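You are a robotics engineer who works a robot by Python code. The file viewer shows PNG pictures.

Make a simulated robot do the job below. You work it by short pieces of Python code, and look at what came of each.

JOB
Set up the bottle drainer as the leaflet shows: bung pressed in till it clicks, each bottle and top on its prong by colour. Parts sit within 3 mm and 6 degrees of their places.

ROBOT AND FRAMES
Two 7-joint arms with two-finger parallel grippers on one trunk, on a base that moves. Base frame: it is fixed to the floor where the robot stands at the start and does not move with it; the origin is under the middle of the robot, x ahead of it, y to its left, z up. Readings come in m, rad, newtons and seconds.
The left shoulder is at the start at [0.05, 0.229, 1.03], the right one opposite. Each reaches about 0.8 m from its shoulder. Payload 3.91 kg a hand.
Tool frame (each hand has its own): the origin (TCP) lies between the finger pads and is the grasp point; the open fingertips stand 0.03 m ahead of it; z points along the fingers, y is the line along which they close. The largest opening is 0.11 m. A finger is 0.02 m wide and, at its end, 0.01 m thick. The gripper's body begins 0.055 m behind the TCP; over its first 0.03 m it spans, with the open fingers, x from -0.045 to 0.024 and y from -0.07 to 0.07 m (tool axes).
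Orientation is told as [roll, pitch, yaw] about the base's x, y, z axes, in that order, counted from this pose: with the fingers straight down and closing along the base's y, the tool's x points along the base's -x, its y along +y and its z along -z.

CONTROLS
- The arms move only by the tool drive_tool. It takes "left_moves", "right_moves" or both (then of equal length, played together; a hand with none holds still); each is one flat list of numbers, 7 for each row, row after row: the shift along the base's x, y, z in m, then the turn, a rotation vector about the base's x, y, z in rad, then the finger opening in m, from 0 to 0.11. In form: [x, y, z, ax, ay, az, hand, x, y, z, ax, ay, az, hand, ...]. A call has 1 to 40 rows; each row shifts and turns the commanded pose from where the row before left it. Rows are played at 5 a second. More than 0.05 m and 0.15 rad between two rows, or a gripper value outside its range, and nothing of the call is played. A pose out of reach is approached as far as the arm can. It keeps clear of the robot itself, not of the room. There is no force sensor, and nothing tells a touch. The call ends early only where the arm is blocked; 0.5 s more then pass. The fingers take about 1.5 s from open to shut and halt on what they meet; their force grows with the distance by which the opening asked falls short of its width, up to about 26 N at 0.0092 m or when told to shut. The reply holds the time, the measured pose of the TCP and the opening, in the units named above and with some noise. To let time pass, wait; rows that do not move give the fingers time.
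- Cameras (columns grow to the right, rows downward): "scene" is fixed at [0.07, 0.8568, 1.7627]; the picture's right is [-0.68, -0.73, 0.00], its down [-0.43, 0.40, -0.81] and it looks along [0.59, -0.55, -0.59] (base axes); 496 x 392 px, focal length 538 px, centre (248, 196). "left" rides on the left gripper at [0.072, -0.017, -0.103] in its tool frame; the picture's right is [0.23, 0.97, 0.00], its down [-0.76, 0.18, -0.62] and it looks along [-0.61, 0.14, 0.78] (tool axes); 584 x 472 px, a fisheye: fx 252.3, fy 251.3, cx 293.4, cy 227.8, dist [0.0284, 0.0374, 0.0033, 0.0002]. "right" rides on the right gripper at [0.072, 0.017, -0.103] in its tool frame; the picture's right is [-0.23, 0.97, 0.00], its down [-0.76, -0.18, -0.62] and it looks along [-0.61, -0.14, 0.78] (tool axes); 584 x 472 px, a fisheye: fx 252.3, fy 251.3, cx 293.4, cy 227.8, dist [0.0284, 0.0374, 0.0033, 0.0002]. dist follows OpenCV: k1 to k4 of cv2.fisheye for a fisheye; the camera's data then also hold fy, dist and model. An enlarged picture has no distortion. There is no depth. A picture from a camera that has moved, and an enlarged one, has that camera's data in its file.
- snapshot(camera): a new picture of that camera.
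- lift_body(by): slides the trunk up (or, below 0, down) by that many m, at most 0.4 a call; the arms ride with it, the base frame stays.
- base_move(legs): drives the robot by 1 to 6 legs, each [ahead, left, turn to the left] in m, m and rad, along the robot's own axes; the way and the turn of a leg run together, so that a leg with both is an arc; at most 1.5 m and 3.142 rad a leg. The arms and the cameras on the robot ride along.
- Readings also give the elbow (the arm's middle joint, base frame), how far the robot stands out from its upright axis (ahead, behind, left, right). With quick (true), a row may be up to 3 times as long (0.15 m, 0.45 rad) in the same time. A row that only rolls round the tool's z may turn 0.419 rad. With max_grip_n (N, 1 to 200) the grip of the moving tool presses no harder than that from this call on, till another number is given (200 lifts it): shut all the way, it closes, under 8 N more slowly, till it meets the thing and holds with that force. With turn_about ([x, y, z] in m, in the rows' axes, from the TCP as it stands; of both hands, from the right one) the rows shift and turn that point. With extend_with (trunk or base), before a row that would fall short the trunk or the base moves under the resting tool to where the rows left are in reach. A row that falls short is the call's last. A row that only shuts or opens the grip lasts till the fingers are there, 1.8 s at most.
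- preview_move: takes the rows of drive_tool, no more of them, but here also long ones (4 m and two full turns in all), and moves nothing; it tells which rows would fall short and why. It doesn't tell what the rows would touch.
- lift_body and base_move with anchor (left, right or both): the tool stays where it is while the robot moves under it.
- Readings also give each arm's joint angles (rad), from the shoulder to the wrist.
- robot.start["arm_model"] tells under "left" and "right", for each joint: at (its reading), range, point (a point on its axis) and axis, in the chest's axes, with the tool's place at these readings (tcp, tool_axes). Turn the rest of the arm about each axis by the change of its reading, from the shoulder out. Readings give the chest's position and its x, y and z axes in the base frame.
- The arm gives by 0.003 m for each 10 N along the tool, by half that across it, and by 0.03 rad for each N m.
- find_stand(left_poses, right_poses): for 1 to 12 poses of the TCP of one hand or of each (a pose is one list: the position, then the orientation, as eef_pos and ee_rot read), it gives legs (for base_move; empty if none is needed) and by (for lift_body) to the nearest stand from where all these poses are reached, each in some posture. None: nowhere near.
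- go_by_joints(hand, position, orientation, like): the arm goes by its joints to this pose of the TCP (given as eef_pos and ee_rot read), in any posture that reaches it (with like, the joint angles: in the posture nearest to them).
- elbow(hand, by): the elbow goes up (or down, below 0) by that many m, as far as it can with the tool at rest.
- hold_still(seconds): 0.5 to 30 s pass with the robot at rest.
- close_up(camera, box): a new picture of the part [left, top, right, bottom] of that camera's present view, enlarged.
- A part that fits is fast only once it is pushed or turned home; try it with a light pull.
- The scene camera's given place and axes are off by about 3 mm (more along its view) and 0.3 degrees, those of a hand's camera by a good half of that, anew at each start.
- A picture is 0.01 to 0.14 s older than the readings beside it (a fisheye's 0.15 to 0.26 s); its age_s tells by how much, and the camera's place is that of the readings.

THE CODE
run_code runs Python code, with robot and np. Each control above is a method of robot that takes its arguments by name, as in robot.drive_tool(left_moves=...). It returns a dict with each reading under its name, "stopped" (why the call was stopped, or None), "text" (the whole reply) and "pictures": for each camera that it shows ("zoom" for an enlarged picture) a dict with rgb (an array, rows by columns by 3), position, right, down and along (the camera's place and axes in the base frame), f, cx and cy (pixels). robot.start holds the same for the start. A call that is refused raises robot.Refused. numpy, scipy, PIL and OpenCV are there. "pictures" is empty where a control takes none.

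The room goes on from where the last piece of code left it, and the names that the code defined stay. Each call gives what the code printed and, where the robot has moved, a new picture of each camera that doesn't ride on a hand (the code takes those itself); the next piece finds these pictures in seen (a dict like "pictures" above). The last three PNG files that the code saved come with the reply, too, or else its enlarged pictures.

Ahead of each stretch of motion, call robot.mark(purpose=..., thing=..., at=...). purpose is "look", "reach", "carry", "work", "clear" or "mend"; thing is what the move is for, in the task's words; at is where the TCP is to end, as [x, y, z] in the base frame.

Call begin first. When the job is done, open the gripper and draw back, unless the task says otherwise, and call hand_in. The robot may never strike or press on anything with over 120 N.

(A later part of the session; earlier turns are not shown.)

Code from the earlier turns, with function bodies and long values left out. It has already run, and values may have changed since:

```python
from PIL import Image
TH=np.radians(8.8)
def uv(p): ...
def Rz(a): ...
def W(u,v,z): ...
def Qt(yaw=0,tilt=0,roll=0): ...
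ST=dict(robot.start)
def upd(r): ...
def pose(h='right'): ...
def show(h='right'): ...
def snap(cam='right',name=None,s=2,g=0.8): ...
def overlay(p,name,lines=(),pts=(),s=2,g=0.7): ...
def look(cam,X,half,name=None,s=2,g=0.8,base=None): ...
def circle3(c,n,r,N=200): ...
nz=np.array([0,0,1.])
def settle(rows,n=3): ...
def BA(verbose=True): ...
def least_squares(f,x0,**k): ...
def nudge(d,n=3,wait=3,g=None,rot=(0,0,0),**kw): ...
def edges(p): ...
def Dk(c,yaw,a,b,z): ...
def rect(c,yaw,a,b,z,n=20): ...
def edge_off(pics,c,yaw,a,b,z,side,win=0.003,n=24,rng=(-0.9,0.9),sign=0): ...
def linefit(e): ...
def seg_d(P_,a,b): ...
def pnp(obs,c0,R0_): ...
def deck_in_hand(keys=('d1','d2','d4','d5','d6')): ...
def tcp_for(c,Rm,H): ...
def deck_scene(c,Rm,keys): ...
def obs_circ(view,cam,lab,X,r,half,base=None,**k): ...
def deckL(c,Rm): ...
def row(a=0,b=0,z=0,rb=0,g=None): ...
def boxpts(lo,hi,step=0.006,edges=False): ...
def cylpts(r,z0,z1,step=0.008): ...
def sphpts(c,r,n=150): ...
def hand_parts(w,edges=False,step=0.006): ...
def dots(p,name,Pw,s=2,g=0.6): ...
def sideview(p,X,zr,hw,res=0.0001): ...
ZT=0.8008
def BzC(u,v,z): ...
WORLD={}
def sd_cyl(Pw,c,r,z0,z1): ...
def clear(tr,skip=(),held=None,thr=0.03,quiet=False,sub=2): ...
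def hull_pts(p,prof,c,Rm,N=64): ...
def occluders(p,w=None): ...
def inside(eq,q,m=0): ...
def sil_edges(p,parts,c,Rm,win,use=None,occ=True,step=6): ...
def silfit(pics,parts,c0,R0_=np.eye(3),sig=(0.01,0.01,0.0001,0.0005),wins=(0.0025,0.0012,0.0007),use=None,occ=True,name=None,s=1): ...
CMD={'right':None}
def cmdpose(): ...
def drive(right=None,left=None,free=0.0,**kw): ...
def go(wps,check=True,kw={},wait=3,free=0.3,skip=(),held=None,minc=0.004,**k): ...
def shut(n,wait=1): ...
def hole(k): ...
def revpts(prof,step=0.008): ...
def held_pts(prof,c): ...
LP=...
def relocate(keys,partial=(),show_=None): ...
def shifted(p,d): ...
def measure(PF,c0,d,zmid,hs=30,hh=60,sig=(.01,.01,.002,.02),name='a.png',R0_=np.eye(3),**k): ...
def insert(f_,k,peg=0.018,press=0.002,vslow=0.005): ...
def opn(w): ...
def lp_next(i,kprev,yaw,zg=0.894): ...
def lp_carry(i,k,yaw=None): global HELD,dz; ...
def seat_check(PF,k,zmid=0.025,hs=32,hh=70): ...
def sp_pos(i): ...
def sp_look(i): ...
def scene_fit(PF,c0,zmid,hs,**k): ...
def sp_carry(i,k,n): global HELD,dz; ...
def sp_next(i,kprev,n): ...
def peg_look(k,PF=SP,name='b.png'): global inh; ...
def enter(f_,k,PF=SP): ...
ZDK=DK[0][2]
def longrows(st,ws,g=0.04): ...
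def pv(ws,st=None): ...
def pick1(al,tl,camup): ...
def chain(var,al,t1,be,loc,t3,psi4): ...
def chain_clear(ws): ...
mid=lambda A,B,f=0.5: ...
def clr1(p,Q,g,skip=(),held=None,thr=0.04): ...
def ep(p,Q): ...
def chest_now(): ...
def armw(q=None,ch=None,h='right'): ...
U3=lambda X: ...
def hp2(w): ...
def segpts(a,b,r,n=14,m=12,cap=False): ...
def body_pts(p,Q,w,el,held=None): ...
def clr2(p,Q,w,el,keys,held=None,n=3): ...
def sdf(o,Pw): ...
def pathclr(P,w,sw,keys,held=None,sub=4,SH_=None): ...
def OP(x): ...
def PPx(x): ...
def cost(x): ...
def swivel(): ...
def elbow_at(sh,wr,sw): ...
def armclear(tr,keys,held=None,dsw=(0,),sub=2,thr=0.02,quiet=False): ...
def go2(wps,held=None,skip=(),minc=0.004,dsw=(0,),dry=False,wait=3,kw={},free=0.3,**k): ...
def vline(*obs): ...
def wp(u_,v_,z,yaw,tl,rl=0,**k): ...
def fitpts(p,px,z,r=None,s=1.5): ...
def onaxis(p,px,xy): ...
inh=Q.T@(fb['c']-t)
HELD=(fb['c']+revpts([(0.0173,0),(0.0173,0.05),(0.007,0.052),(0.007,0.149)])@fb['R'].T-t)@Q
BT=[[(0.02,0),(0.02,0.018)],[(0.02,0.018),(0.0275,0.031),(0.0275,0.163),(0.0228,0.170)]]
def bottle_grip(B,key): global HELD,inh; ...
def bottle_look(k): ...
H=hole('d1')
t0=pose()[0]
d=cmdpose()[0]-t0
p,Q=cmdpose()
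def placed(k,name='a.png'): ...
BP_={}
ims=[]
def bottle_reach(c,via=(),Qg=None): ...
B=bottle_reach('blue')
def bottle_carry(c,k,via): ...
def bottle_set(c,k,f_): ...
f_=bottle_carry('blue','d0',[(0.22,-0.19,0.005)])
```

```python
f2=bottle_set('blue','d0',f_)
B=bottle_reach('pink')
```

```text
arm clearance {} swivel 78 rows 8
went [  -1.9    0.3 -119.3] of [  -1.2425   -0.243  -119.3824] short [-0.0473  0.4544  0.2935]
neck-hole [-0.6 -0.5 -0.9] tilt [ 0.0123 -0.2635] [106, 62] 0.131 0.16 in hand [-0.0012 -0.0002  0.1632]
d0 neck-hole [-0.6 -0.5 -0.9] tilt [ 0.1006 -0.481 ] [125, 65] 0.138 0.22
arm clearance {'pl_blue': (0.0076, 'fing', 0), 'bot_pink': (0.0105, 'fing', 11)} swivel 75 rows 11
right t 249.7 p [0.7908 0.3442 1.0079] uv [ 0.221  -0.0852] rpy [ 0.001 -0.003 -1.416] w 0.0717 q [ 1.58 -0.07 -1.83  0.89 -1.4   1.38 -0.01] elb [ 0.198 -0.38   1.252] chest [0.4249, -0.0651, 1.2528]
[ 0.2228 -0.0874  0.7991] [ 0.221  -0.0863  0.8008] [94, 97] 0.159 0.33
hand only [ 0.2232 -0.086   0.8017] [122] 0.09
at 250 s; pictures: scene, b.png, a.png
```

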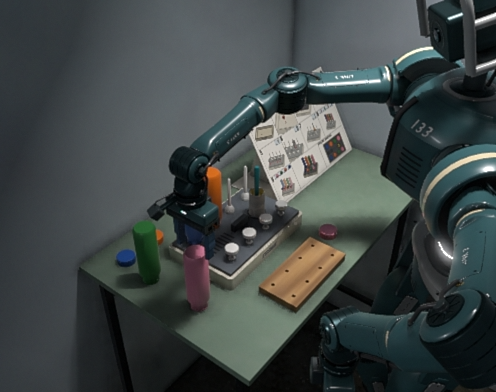

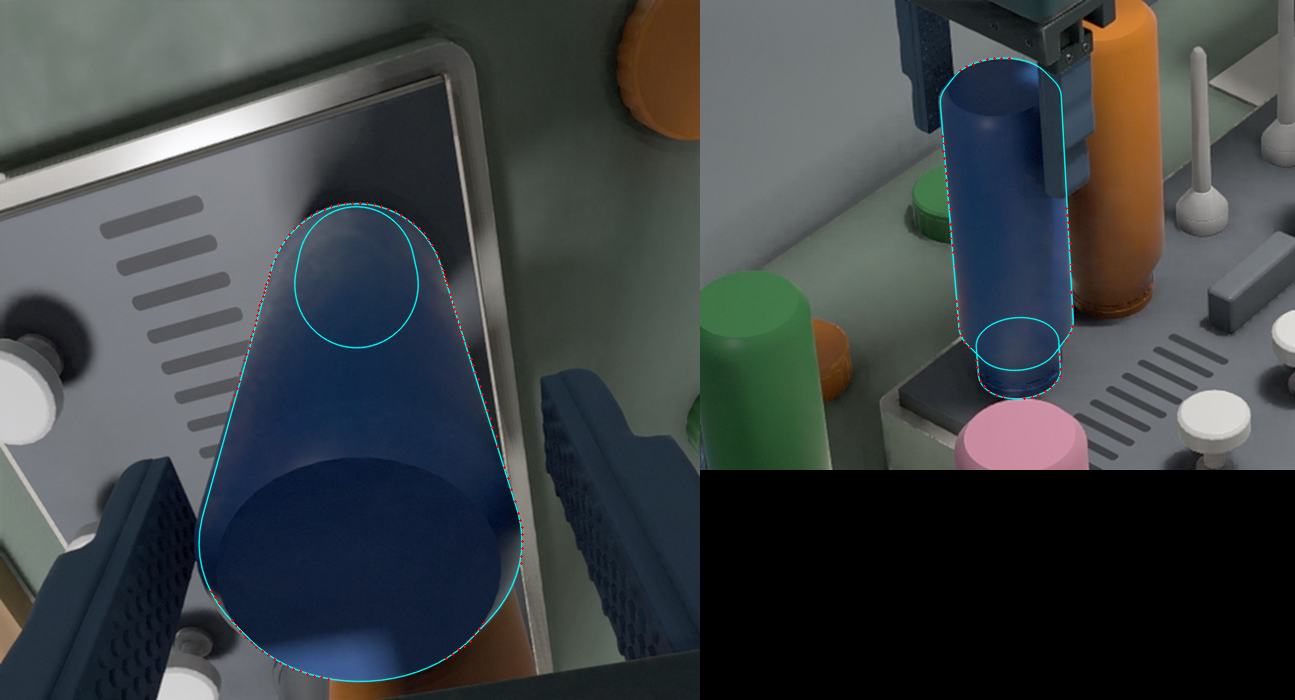

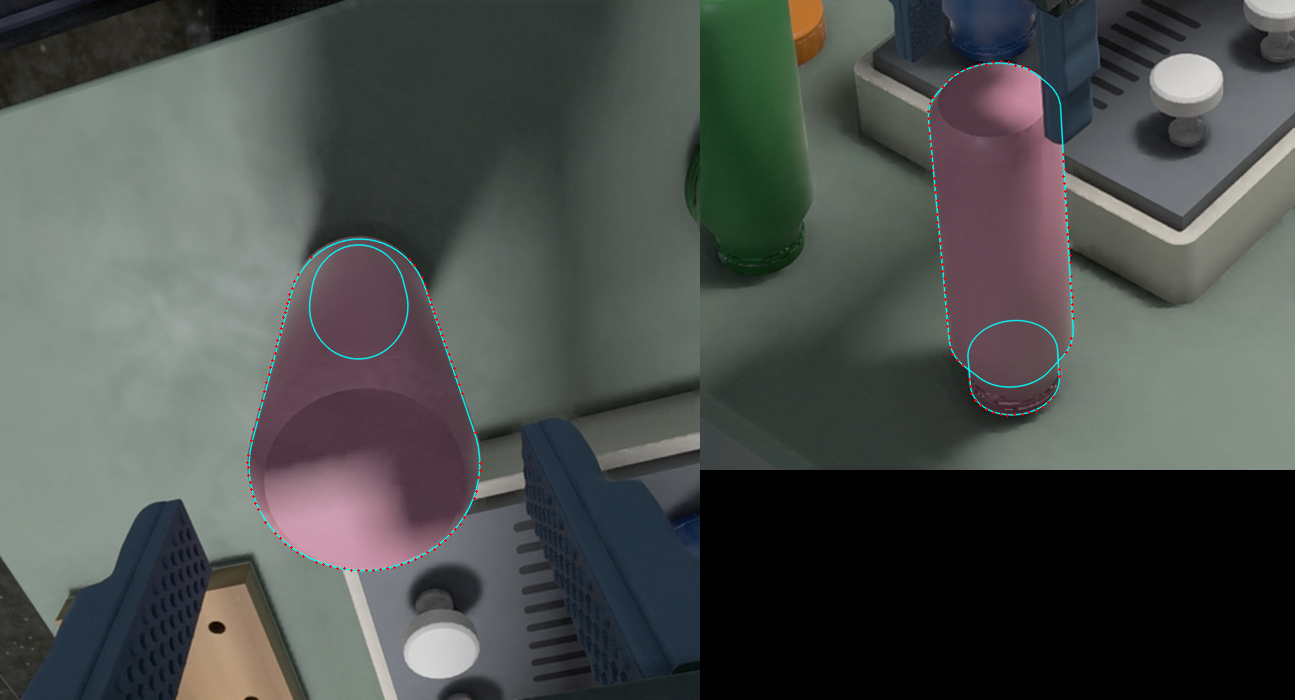

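```python
bottle_grip(B,'bot_pink')
p,Q=cmdpose(); H=hole('d3'); Qp=Qt(-90,0); G=H+[0,0,0.109+0.012]-Qp@inh
robot.mark(purpose='carry',thing='pink bottle',at=list(map(float,H-Qp@inh)))
go2([dict(p=p+[0,0,0.09],v=0.025,b=0.05),dict(p=W(0.25,-0.27,G[2]+0.058),b=0.07),dict(p=G+[0,0,0.058],b=0.025),dict(p=G,v=0.025)],held=HELD,skip=('table',),minc=0.008); show()
f_=bottle_look('d3')
```

```text
arm clearance {'bot_pink': (0.0066, 'fing', 0)} swivel 76 rows 4
right t 252.6 p [0.7931 0.3432 0.9623] uv [ 0.2231 -0.0865] rpy [ 0.001 -0.001 -1.416] w 0.0548 q [ 1.5  -0.1  -1.86  0.82 -1.44  1.32 -0.04] elb [ 0.192 -0.372  1.226] chest [0.4249, -0.0651, 1.2528]
inh [0.     0.     0.1615]
arm clearance {'Ld3': (0.0185, 'held', 18)} swivel 77 rows 18
right t 256.9 p [0.9817 0.0143 1.1302] uv [ 0.3591 -0.4404] rpy [ 0.001 -0.003 -1.416] w 0.0548 q [ 1.93  1.07 -1.82  1.73 -1.4   1.61 -0.32] elb [ 0.248 -0.719  1.304] chest [0.4255, -0.0648, 1.2504]
neck-hole [ -0.6  -2.5 120. ] tilt [ 0.3239 -0.0468] [114, 39] 0.114 -0.16 in hand [ 0.0003 -0.0007  0.1616]
at 257 s; pictures: scene, a.png
```

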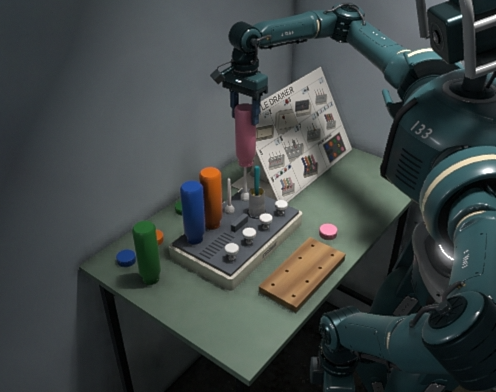

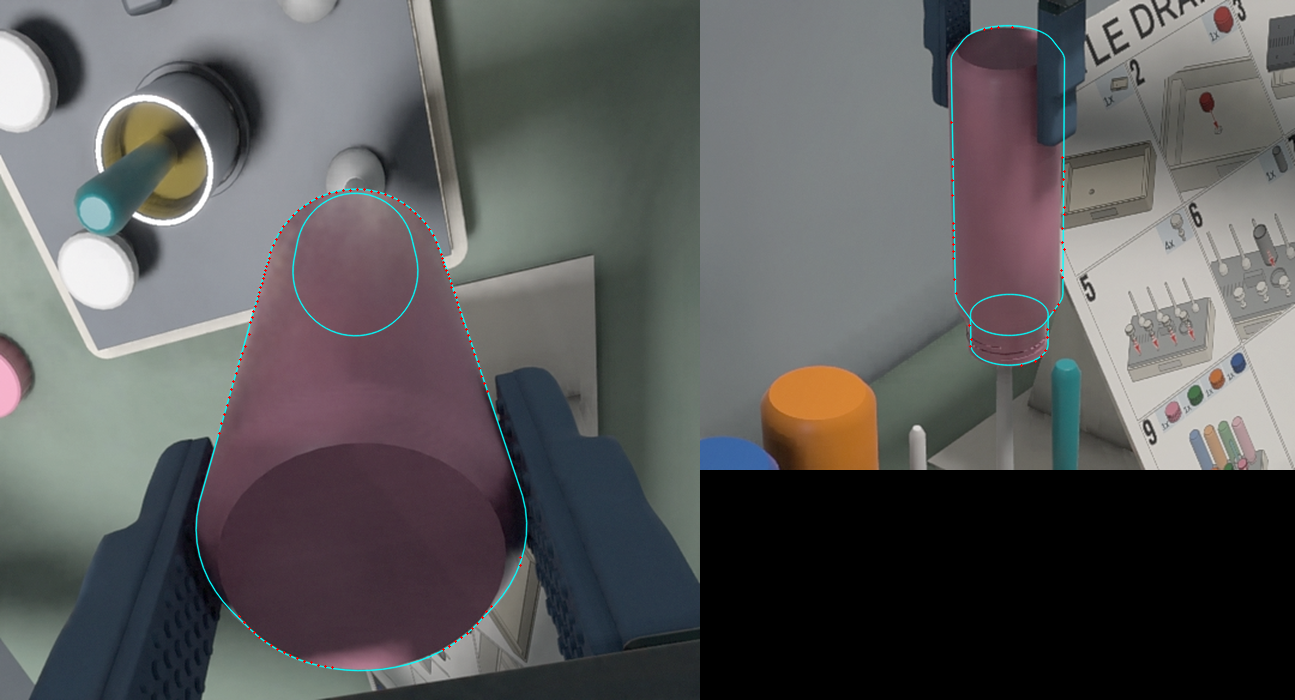

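```python
f2=bottle_set('pink','d3',f_)
CAPS={}
ims=[]
KP=[[(0.0245,0),(0.0245,0.017),(0.0235,0.0185)]]
for c in ('pink','green','orange','blue'):
    B=np.r_[WORLD['cap_'+c][1],ZT]; sr=look('scene',B+[0,0,0.01],20)
    f_=silfit([sr],KP,B,s=1,wins=(0.004,0.0025,0.0012,0.0007)); print(c,U3(f_['c']),U3(B),f_['n'],f_['res'],f_['grow']); CAPS[c]=f_['c']; ims.append(f_['img'])
Image.fromarray(np.hstack(ims)).save('c.png')
```

```text
arm clearance {} swivel 85 rows 8
went [   0.4    3.2 -119.5] of [   0.6023    2.4597 -119.9522] short [-0.1145 -0.231   0.4297]
neck-hole [-0.1  0.4  0.2] tilt [ 0.2676 -0.1128] [114, 49] 0.112 0.01 in hand [-0.     -0.0008  0.1619]
d3 neck-hole [0.5 2.  0.7] tilt [-0.0679 -0.1886] [129, 45] 0.087 -0.39
pink [ 0.1172 -0.4993  0.8008] [ 0.1177 -0.499   0.8008] [101] 0.135 0.23
green [ 0.5065 -0.3315  0.8008] [ 0.5064 -0.3316  0.8008] [64] 0.102 0.22
orange [ 0.4761 -0.1846  0.8008] [ 0.4741 -0.1856  0.8008] [60] 0.179 0.17
blue [ 0.4741 -0.0831  0.8008] [ 0.4725 -0.0828  0.8008] [119] 0.102 0.14
at 260 s; pictures: scene, a.png, b.png, c.png
```

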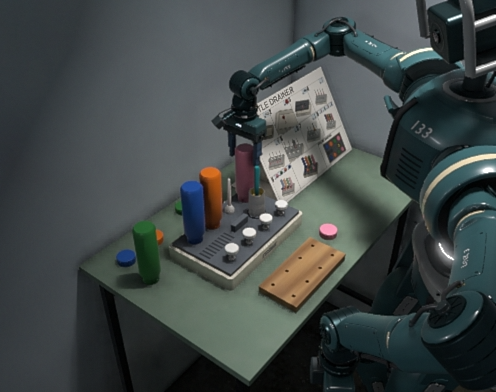

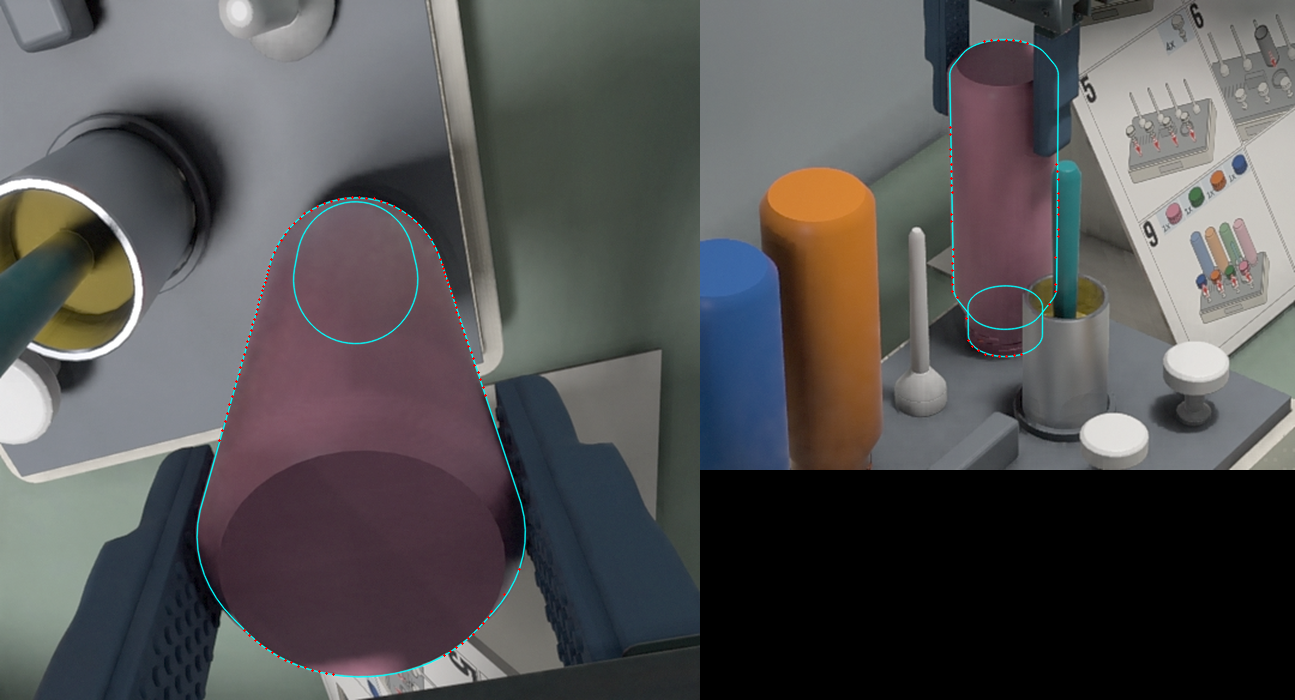

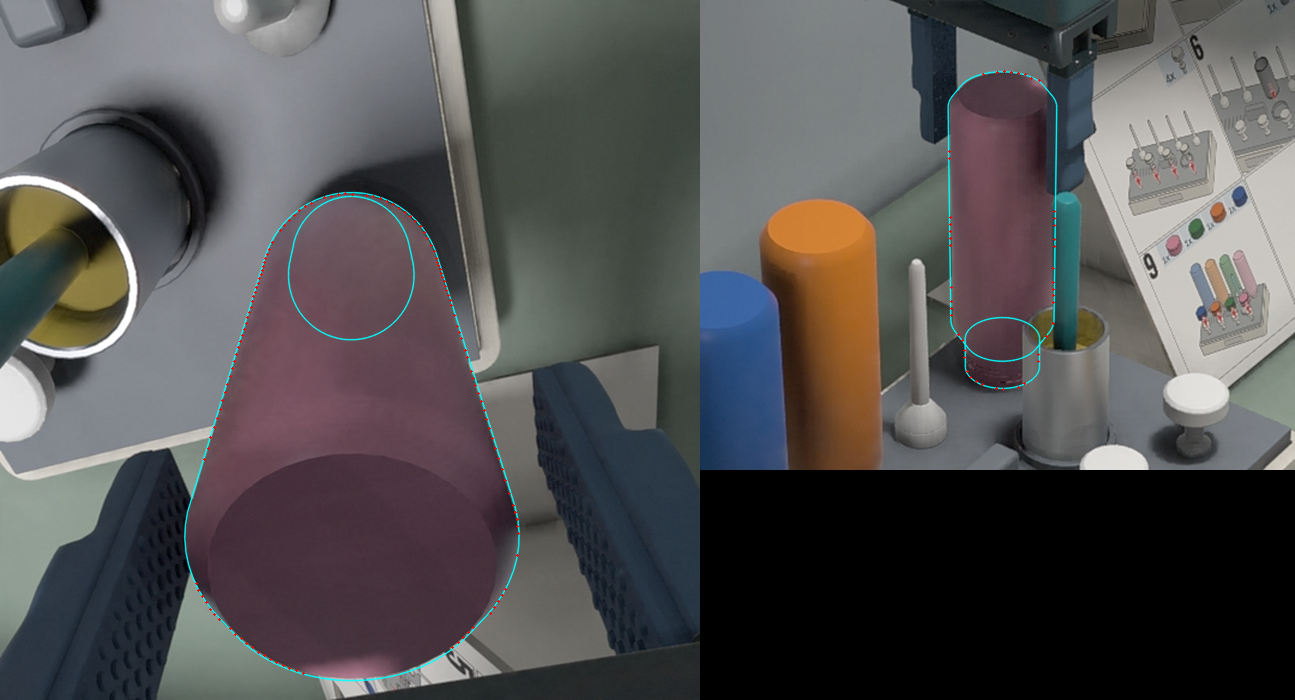

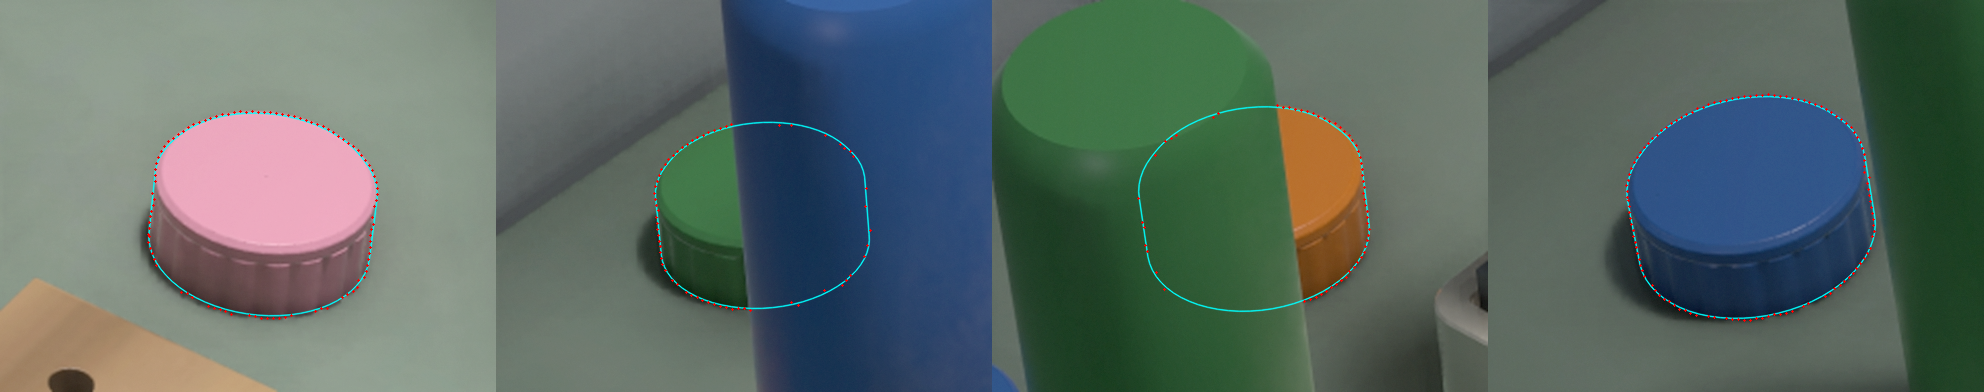

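```python
ims=[]
for k in ('d0','d1','d3'):
    H=hole(k); sr=look('scene',H+[0,0,0.018],20)
    f_=silfit([sr],[[(0.0195,0),(0.0200,0.005),(0.0200,0.012)],BT[1]],H,s=1.2,sig=(.005,.005,.0001,.003),wins=(0.0025,0.0012,0.0007)); e=(f_['c']-H)*1e3
    print(k,e,'across the view',e[:2]@[0.68,0.73],f_['n'],f_['res'],f_['grow']); ims.append(f_['img'])
Image.fromarray(np.hstack(ims)).save('a.png')
hr=look('right',hole('d3')+[0,0,0.1],100); fh=silfit([hr],BT,hole('d3'),sig=(.005,.005,.0001,.003),s=1.5,name='b.png'); print((fh['c']-hole('d3'))*1e3,np.degrees(fh['R'][:2,2]),fh['n'],fh['res'],fh['grow'])
hp_=look('right',hole('d2')+[0,0,0.04],50); fp=silfit([hp_],LP[:2],hole('d2'),sig=(.005,.005,.0001,.01),s=1.5); print('d2 prong',(fp['c']-hole('d2'))*1e3,fp['n'],fp['res'])
sp_=look('scene',hole('d2')+[0,0,0.04],30); fp=silfit([sp_],LP[:2],hole('d2'),sig=(.005,.005,.0001,.01),s=1.5); print('d2 prong',(fp['c']-hole('d2'))*1e3,fp['n'],fp['res'])
```

```text
d0 [-2.1955  0.0298 -0.0007] across the view -1.471220345457962 [127] 0.129 -0.03
d1 [ 0.0673  1.0475 -0.0001] across the view 0.8104250179670532 [85] 0.113 0.22
d3 [-1.6954  3.7284 -0.0007] across the view 1.568825442264194 [52] 0.128 -0.57
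[0.449  1.5809 0.0066] [-0.0559 -0.2036] [137] 0.081 -0.1
d2 prong [-0.0064  1.1364 -0.0002] [78] 0.077
d2 prong [ 0.4919 -0.1189  0.0003] [107] 0.094
at 260 s; pictures: a.png, b.png
```

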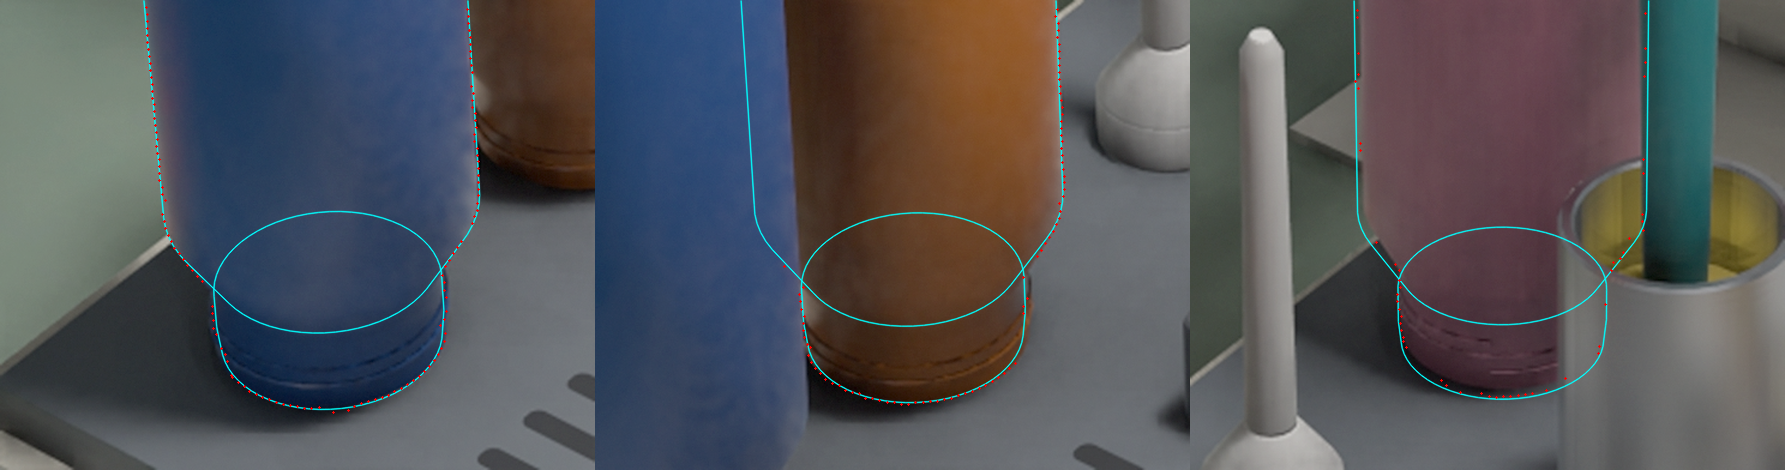

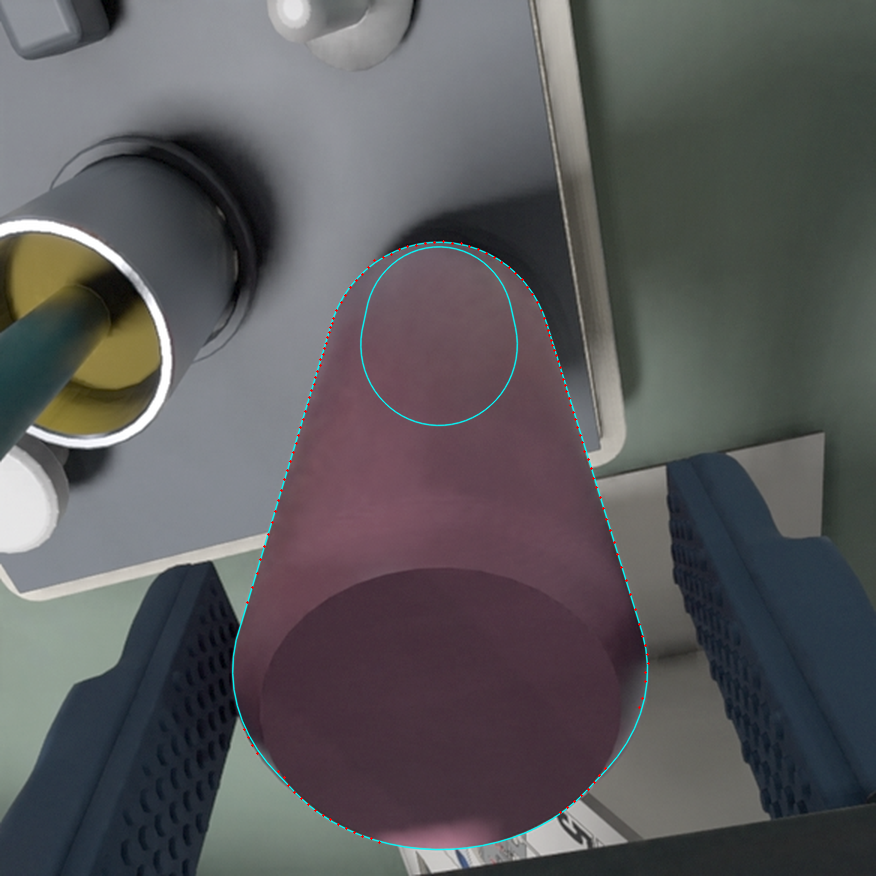

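```python
for c in CAPS: WORLD['cap_'+c]=('cyl',CAPS[c][:2],0.025,ZT,0.8195)
WORLD['pl_green']=('cyl',hole('d2')[:2],0.0278,ZDK,ZDK+0.171)
def capG(X,Q,zb=ZT):
    "TCP so that the lowest finger corner stands 2.5 mm over the top's rim level"
    low=(np.array([[s*0.01,0,0.03] for s in(1,-1)])@Q.T)[:,2].min(); zt=zb+0.0025-low
    k=(zt-(zb+0.011))/-Q[2,2]; return np.r_[X[:2],zb+0.011]-k*Q[:,2]
ps_=[ep(capG(CAPS[c],Qt(-30,0)),Qt(-30,0)) for c in ('blue','orange','green')]
print(robot.find_stand(right_poses=ps_)['text']); print(robot.find_stand(right_poses=ps_[:1])['text']); print(ST['robot x, y, heading'])
KE=['wall','pl_blue','pl_orange','pl_green','pl_pink','tray','cap_blue','cap_orange','cap_green']
def shoulder(uc,vc,hd): return W(uc,vc,1.253)+Rz(TH+np.radians(hd))@[0.05,-0.229,0]
for st in ((-0.21,-0.23,35),(-0.212,-0.23,50),(-0.215,-0.24,62)):
    sh=shoulder(*st); print('stand',st,U3(sh))
    for c in ('blue','orange','green'):
        res=[]
        for yaw in range(-100,31,10):
            for tl in (-10,-5,0,5,10,15,20,25,30):
                Q_=Qt(yaw,tl); p_=capG(CAPS[c],Q_); wr=p_-0.19*Q_[:,2]; d=np.linalg.norm(wr-sh)
                if d>0.585: continue
                o=clr2(p_,Q_,0.064,elbow_at(sh,wr,70),[k for k in KE if k!='cap_'+c],n=2); res.append((o[0][0],yaw,tl,round(d,3),o))
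        res.sort(key=lambda x:-x[0])
        for x in res[:2]: print('  ',c,x[1:])
```

```text
legs: [[0.0, 0.0, 1.047]]
by: -0.2
legs: [[0.075, 0.15, 0.0], [0.0, 0.0, 1.047]]
by: -0.2
[0.424, -0.0652, 0.766]
stand (-0.21, -0.23, 35) [-0.0377 -0.3889  1.253 ]
   blue (-10, 30, np.float64(0.578), [(0.028, 'pl_blue', 'fore'), (0.0328, 'cap_orange', 'fing')])
   blue (0, 25, np.float64(0.575), [(0.0192, 'pl_blue', 'fore'), (0.0314, 'cap_orange', 'fing')])
   orange (-100, -10, np.float64(0.582), [(0.0203, 'pl_orange', 'fore'), (0.0269, 'tray', 'fing')])
   orange (-10, 5, np.float64(0.584), [(0.0164, 'pl_blue', 'fore'), (0.0281, 'pl_orange', 'fore')])
   green (-20, 5, np.float64(0.578), [(0.0198, 'wall', 'block'), (0.0227, 'pl_orange', 'cam')])
   green (-30, 10, np.float64(0.567), [(0.0196, 'pl_green', 'fore'), (0.0243, 'wall', 'palm')])
stand (-0.212, -0.23, 50) [-0.0044 -0.3389  1.253 ]
   blue (-50, 15, np.float64(0.583), [(0.0461, 'cap_orange', 'fing'), (0.0489, 'wall', 'palm')])
   blue (-50, 20, np.float64(0.584), [(0.0461, 'cap_orange', 'fing'), (0.0529, 'pl_blue', 'fore')])
   orange (-40, 0, np.float64(0.555), [(0.0336, 'pl_blue', 'fore'), (0.0371, 'wall', 'palm')])
   orange (-30, 0, np.float64(0.555), [(0.0336, 'pl_blue', 'fore'), (0.0338, 'cap_blue', 'fing')])
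   green (-30, 10, np.float64(0.532), [(0.0241, 'pl_green', 'fore'), (0.0243, 'wall', 'palm')])
   green (-40, 15, np.float64(0.526), [(0.0208, 'pl_green', 'fore'), (0.023, 'wall', 'palm')])
stand (-0.215, -0.24, 62) [ 0.0107 -0.3034  1.253 ]
   blue (-60, 30, np.float64(0.575), [(0.0507, 'wall', 'fing'), (0.0535, 'cap_orange', 'fing')])
   blue (-60, 25, np.float64(0.57), [(0.0505, 'wall', 'fing'), (0.0532, 'cap_orange', 'fing')])
   orange (-40, 0, np.float64(0.532), [(0.0368, 'pl_blue', 'fore'), (0.0371, 'wall', 'palm')])
   orange (-30, 0, np.float64(0.532), [(0.0338, 'cap_blue', 'fing'), (0.0368, 'pl_blue', 'fore')])
   green (-30, 10, np.float64(0.518), [(0.0243, 'wall', 'palm'), (0.0249, 'pl_green', 'fore')])
   green (-40, 15, np.float64(0.511), [(0.0218, 'pl_green', 'fore'), (0.023, 'wall', 'palm')])
at 260 s; pictures: scene
```

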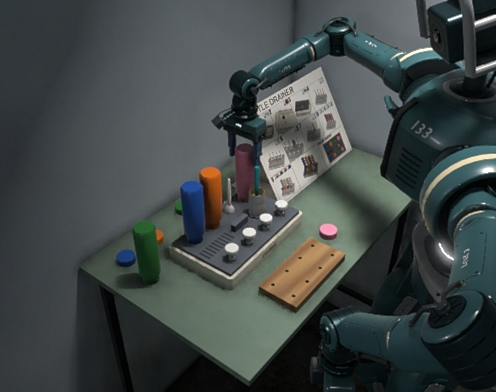

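```python
WORLD.pop('pl_green')
p,Q=cmdpose()
go2([dict(p=np.r_[p[:2],1.085],v=0.028)],minc=0.004,wait=1)
b=ST['robot x, y, heading']; tgt=W(-0.221,-0.24,0)[:2]; th=np.radians(18.5)
d=Rz(b[2])[:2,:2].T@(tgt-np.array(b[:2])); Vm=np.array([[np.sin(th),-(1-np.cos(th))],[1-np.cos(th),np.sin(th)]])/th; al=np.linalg.solve(Vm,d); print(al)
robot.mark(purpose='reach',thing='green bottle',at=[float(BP_['green'][0]),float(BP_['green'][1]),0.962])
r=robot.base_move(legs=[[float(al[0]),float(al[1]),float(th)]]); upd(r); CMD['right']=None
print(r['stopped'],ST['robot x, y, heading'],uv(np.r_[ST['robot x, y, heading'][:2],0])); show(); print(swivel(),U3(np.array(ST['left_eef_pos'])))
_=snap('left','a.png',1.5,0.5)
```

```text
arm clearance {'pl_pink': (0.0076, 'fing', 0)} swivel 79 rows 4
[0.1238 0.151 ]
STOPPED: stopped in leg 1: the robot was blocked (the scanner: something stands in the base's way); the commanded pose is now the measured one
stopped in leg 1: the robot was blocked (the scanner: something stands in the base's way); the commanded pose is now the measured one [0.4246, -0.0415, 0.796] [-0.1999 -0.4103]
right t 263.8 p [0.9765 0.0589 1.0847] uv [ 0.3608 -0.3956] rpy [ 0.002 -0.002 -1.382] w 0.0717 q [ 1.85  1.08 -1.86  1.76 -1.45  1.5  -0.3 ] elb [ 0.262 -0.677  1.293] chest [0.4235, -0.0422, 1.2521]
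(np.float64(82.59419097289043), array([ 0.6226, -0.1659,  1.2521])) [-0.1925  0.0091  0.8895]
at 264 s; pictures: scene, a.png
```

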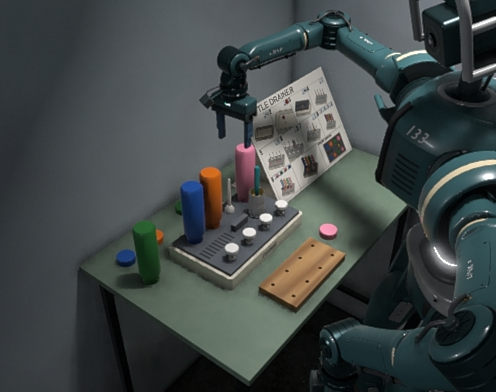

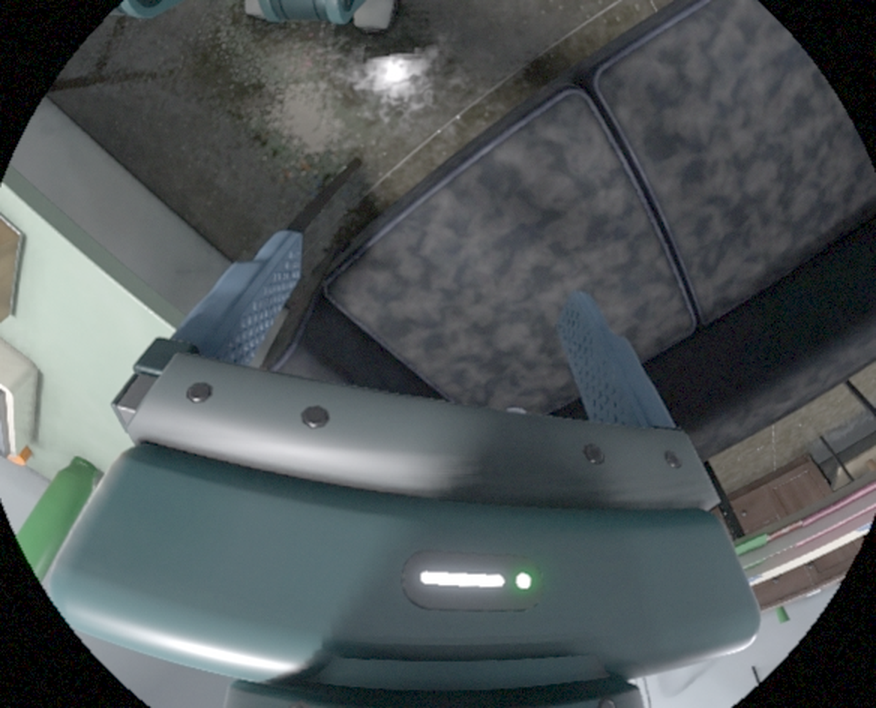

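```python
b=ST['robot x, y, heading']; m1=W(-0.228,-0.34,0)[:2]; tgt=W(-0.224,-0.24,0)[:2]; th=np.radians(16.5)
d1=Rz(b[2])[:2,:2].T@(m1-np.array(b[:2])); d=Rz(b[2])[:2,:2].T@(tgt-m1); Vm=np.array([[np.sin(th),-(1-np.cos(th))],[1-np.cos(th),np.sin(th)]])/th; al=np.linalg.solve(Vm,d); print(d1,al)
r=robot.base_move(legs=[[float(d1[0]),float(d1[1]),0.0],[float(al[0]),float(al[1]),float(th)]]); upd(r); CMD['right']=None
print(r['stopped'],ST['robot x, y, heading'],uv(np.r_[ST['robot x, y, heading'][:2],0])); show(); print(swivel(),U3(swivel()[1]),U3(np.array(ST['left_eef_pos'])))
_=snap('right','a.png',1.5,0.7)
```

```text
[0.0197 0.0731] [0.0739 0.068 ]
None [0.3733, 0.1199, 1.089] [-0.2259 -0.243 ]
right t 266.3 p [0.8736 0.3757 1.0857] uv [ 0.3076 -0.0667] rpy [ 0.001 -0.002 -1.097] w 0.0717 q [ 1.85  1.08 -1.86  1.76 -1.45  1.5  -0.3 ] elb [ 0.295 -0.368  1.291] chest [0.3731, 0.1231, 1.2536]
(np.float64(82.53780489330114), array([0.599 , 0.0607, 1.2537])) [-0.0119 -0.3361  1.2537] [-0.3361  0.1644  0.8891]
at 266 s; pictures: scene, a.png
```

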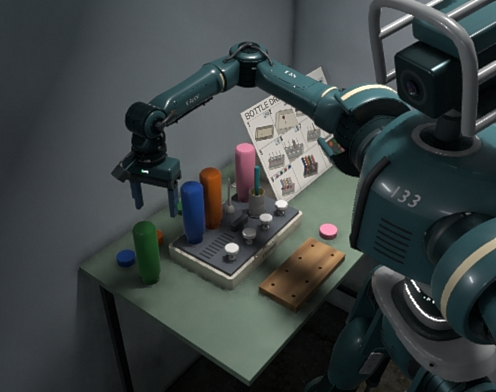

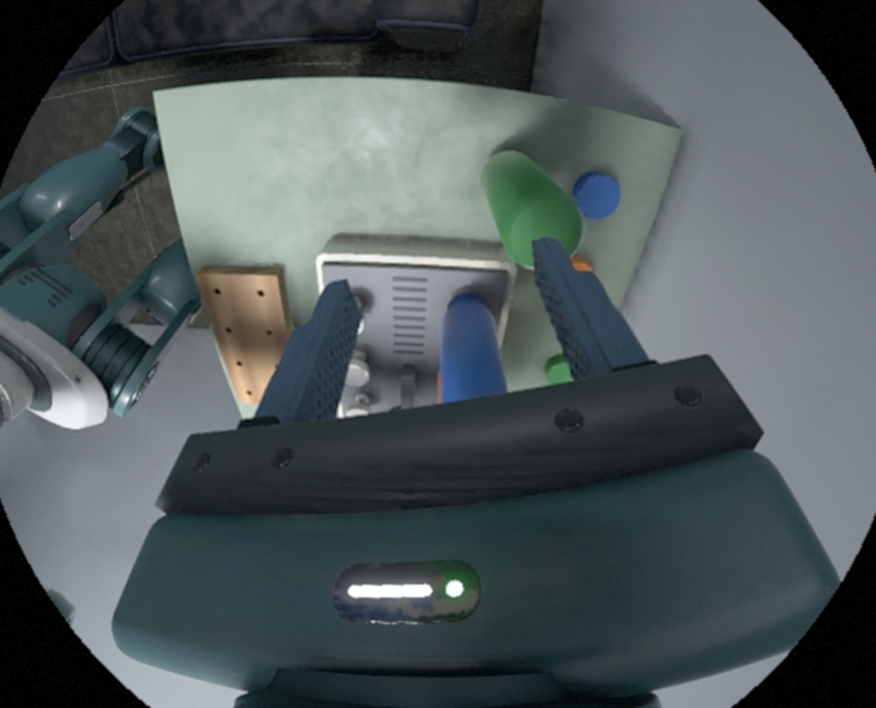

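```python
B=BP_['green']; Qg=Qt(-80,0)
go2([dict(p=np.r_[B[:2],1.045],Q=Qg,b=0.025),dict(p=np.r_[B[:2],1.008],v=0.02)],minc=0.005); show()
ho=look('right',B+[0,0,0.12],105); so=look('scene',B+[0,0,0.09],56)
f_=silfit([ho,so],BT,B,sig=(.005,.005,.001,.0005),name='a.png',s=1.2,wins=(0.004,0.0025,0.0012,0.0007)); print(U3(f_['c']),U3(B),f_['n'],f_['res'],f_['grow'])
fh=silfit([ho],BT,f_['c'],sig=(.005,.005,.0003,.0005),s=1); print('hand only',U3(fh['c']),fh['n'],fh['res'])
B=np.r_[0.5*(f_['c']+fh['c'])[:2],ZT]; WORLD['bot_green']=('cyl',B[:2],0.0278,ZT,0.9715)
```

```text
arm clearance {'bot_green': (0.0105, 'fing', 6)} swivel 83 rows 6
right t 268.2 p [0.942  0.3782 1.0063] uv [ 0.3756 -0.0747] rpy [ 0.003  0.001 -1.241] w 0.0717 q [ 1.67  1.06 -1.9   1.52 -1.51  1.34 -0.38] elb [ 0.296 -0.359  1.263] chest [0.3732, 0.1231, 1.2536]
[ 0.3755 -0.0759  0.7993] [ 0.374  -0.0756  0.8008] [120, 86] 0.215 0.06
hand only [ 0.3755 -0.0749  0.8017] [111] 0.094
at 268 s; pictures: scene, a.png
```

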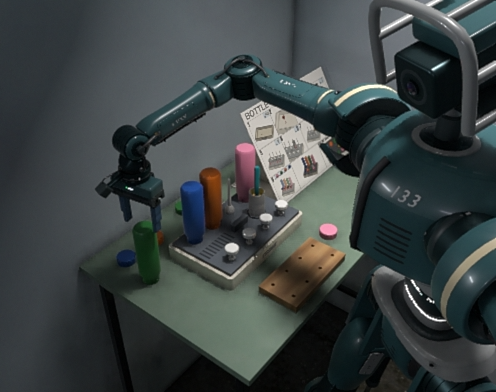

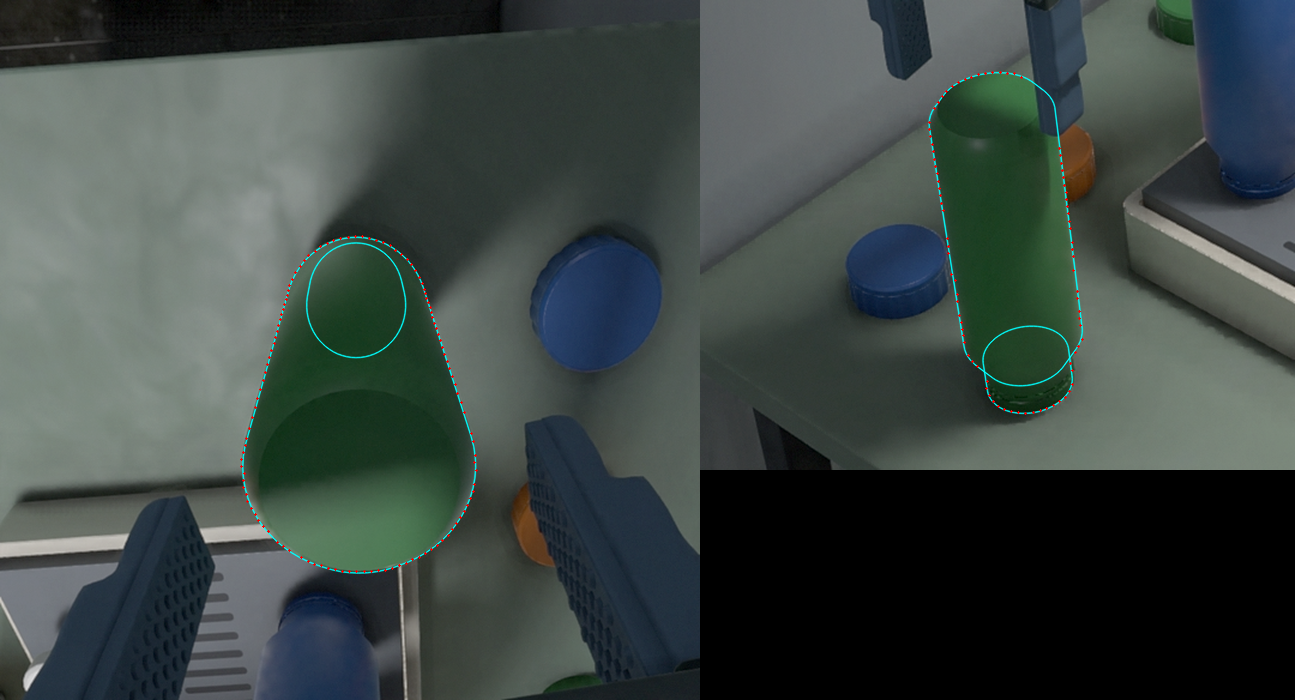

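```python
bottle_grip(B,'bot_green')
p,Q=cmdpose(); H=hole('d2'); Qp=Qt(-90,0); G=H+[0,0,0.109+0.012]-Qp@inh
robot.mark(purpose='carry',thing='green bottle',at=list(map(float,H-Qp@inh)))
go2([dict(p=p+[0,0,0.05],v=0.025,b=0.02),dict(p=W(0.372,-0.115,1.21),b=0.06),dict(p=np.r_[G[:2],1.21],Q=Qp,b=0.025),dict(p=G,v=0.025)],held=HELD,skip=('table',),minc=0.008); show()
f_=bottle_look('d2')
```

```text
arm clearance {'bot_green': (0.0074, 'fing', 1)} swivel 78 rows 4
right t 271.2 p [0.9435 0.3767 0.9612] uv [ 0.3768 -0.0765] rpy [ 0.003  0.001 -1.241] w 0.0541 q [ 1.59  1.03 -1.94  1.47 -1.52  1.22 -0.38] elb [ 0.298 -0.349  1.252] chest [0.3728, 0.1228, 1.2536]
inh [0.0011 0.     0.1604]
arm clearance {'Ld2': (0.0186, 'held', 18), 'pl_orange': (0.0191, 'held', 17), 'pl_pink': (0.0191, 'held', 17)} swivel 74 rows 18
PREVIEW: right hand would fall short: row 12, 13, 14, 15 (row 12: joint 6 at its end (1 is at the shoulder); short by 0.027 m and 0.017 rad; another posture of the arm reaches the last pose; with extend_with the robot looks for a place from which the rows are in reach)
Traceback (most recent call last):
  File "code146", line 4, in <module>
    go2([dict(p=p+[0,0,0.05],v=0.025,b=0.02),dict(p=W(0.372,-0.115,1.21),b=0.06),dict(p=np.r_[G[:2],1.21],Q=Qp,b=0.025),dict(p=G,v=0.025)],held=HELD,skip=('table',),minc=0.008); show()
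    ~~~^^^^^^^^^^^^^^^^^^^^^^^^^^^^^^^^^^^^^^^^^^^^^^^^^^^^^^^^^^^^^^^^^^^^^^^^^^^^^^^^^^^^^^^^^^^^^^^^^^^^^^^^^^^^^^^^^^^^^^^^^^^^^^^^^^^^^^^^^^^^^^^^^^^^^^^^^^^^^^^^^^^^^^^^^
  File "code114", line 27, in go2
    if 'every row is in reach' not in t: print('PREVIEW:',t); raise RuntimeError('not in reach')
                                                              ^^^^^^^^^^^^^^^^^^^^^^^^^^^^^^^^^^
RuntimeError: not in reach
at 271 s; pictures: scene
```

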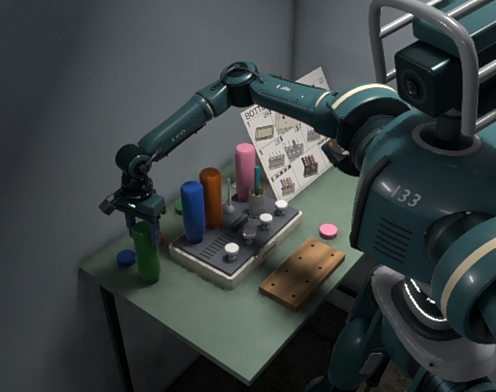

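```python
uG,vG=uv(G)
go2([dict(p=p+[0,0,0.05],v=0.025,b=0.025),dict(p=W(0.44,-0.16,1.085),b=0.05),dict(p=W(0.44,vG+0.002,G[2]+0.006),Q=Qp,b=0.045),dict(p=G+[0,0,0.004],b=0.004,v=0.03),dict(p=G,v=0.02)],held=HELD,skip=('table',),minc=0.008); show()
f_=bottle_look('d2')
```

```text
arm clearance {'Ld2': (0.0155, 'held', 13), 'pl_pink': (0.019, 'held', 14), 'pl_orange': (0.0191, 'held', 15)} swivel 74 rows 15
right t 274.9 p [0.9677 0.0882 1.1301] uv [ 0.3566 -0.3653] rpy [-0.001  0.002 -1.417] w 0.0541 q [ 1.87  1.93 -1.55  1.94 -1.56  1.89 -0.63] elb [ 0.175 -0.583  1.224] chest [0.3719, 0.1223, 1.2509]
neck-hole [ -1.8  -1.6 122.5] tilt [0.6979 0.4638] [97, 50] 0.108 -0.19 in hand [-0.0006 -0.0013  0.1589]
at 275 s; pictures: scene, a.png
```

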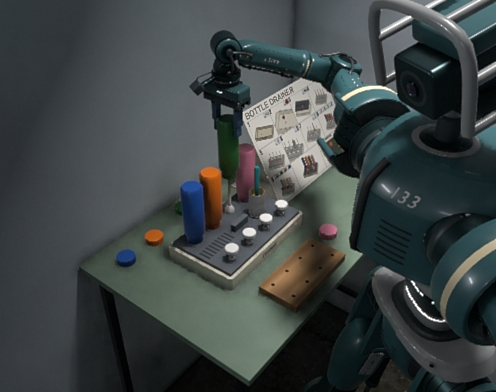

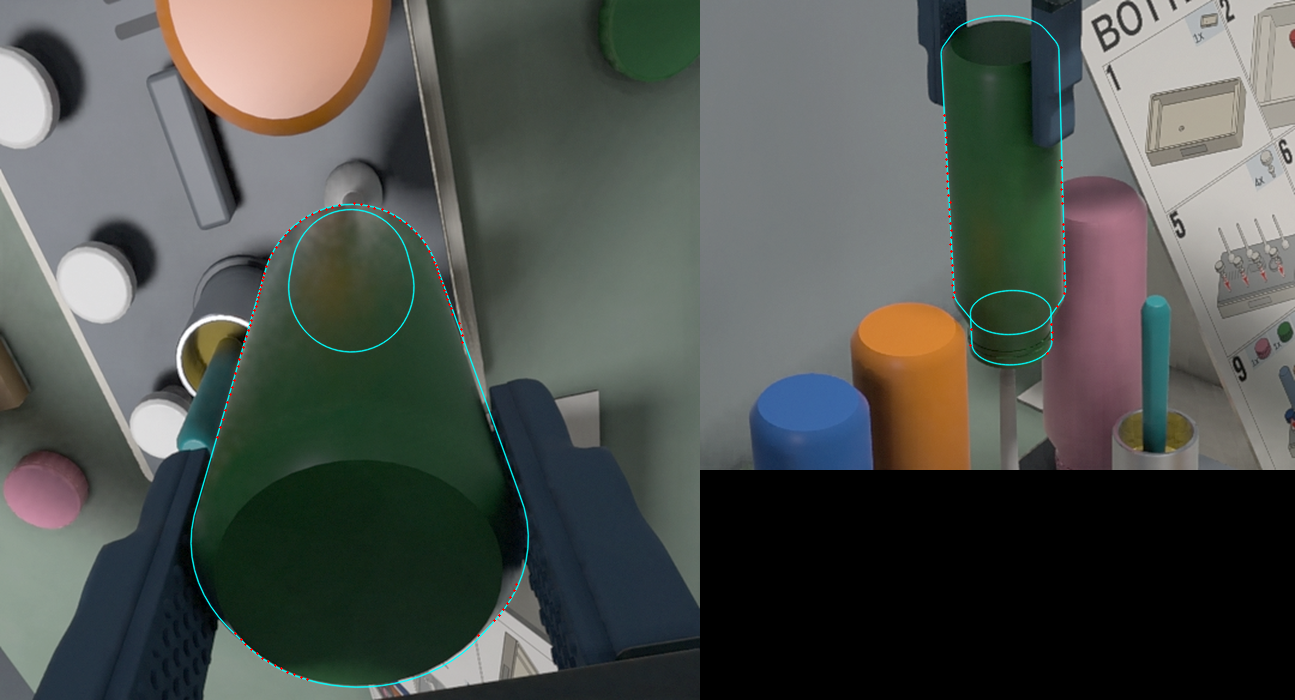

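```python
H=hole('d2'); t0,Q=pose(); zc=(t0+Q@inh)[2]; e=H-f_['c']; e[2]=H[2]-zc; p,Q=cmdpose(); print(e*1e3)
robot.mark(purpose='work',thing='green bottle',at=list(map(float,t0+e)))
q=p+[e[0]*0.7,e[1]*0.7,0]
go2([dict(p=q+[0,0,-0.02],v=0.025,b=0),dict(p=q+[0,0,e[2]+0.03],v=0.03,b=0),dict(p=q+[0,0,e[2]+0.013],v=0.012)],wait=2)
print('went',(pose()[0]-t0)*1e3,'short',(pose()[0]-cmdpose()[0])*1e3); show()
f2=bottle_look('d2'); s2=look('scene',H+[0,0,0.012],16)
_a=overlay(s2,'b.png',[circle3(H,nz,0.0135),circle3(f2['c'],nz,0.0195),circle3(np.r_[H[:2],f2['c'][2]],nz,0.0195)[::3]],s=2,g=0.5)
```

```text
[   1.7894    1.575  -121.0389]
arm clearance {} swivel 105 rows 6
went [   2.5    2.1 -108.9] short [ 0.59    0.7017 -0.585 ]
right t 276.7 p [0.9702 0.0903 1.0212] uv [ 0.3594 -0.3636] rpy [ 0.001  0.002 -1.417] w 0.0541 q [ 1.7   1.96 -1.8   1.95 -1.66  1.49 -0.64] elb [ 0.166 -0.59   1.237] chest [0.3721, 0.1227, 1.2553]
neck-hole [ 1.2 -0.1 11. ] tilt [ 0.4341 -0.2941] [99, 45] 0.16 0.2 in hand [-0.0013 -0.0012  0.1615]
at 277 s; pictures: scene, a.png, b.png
```

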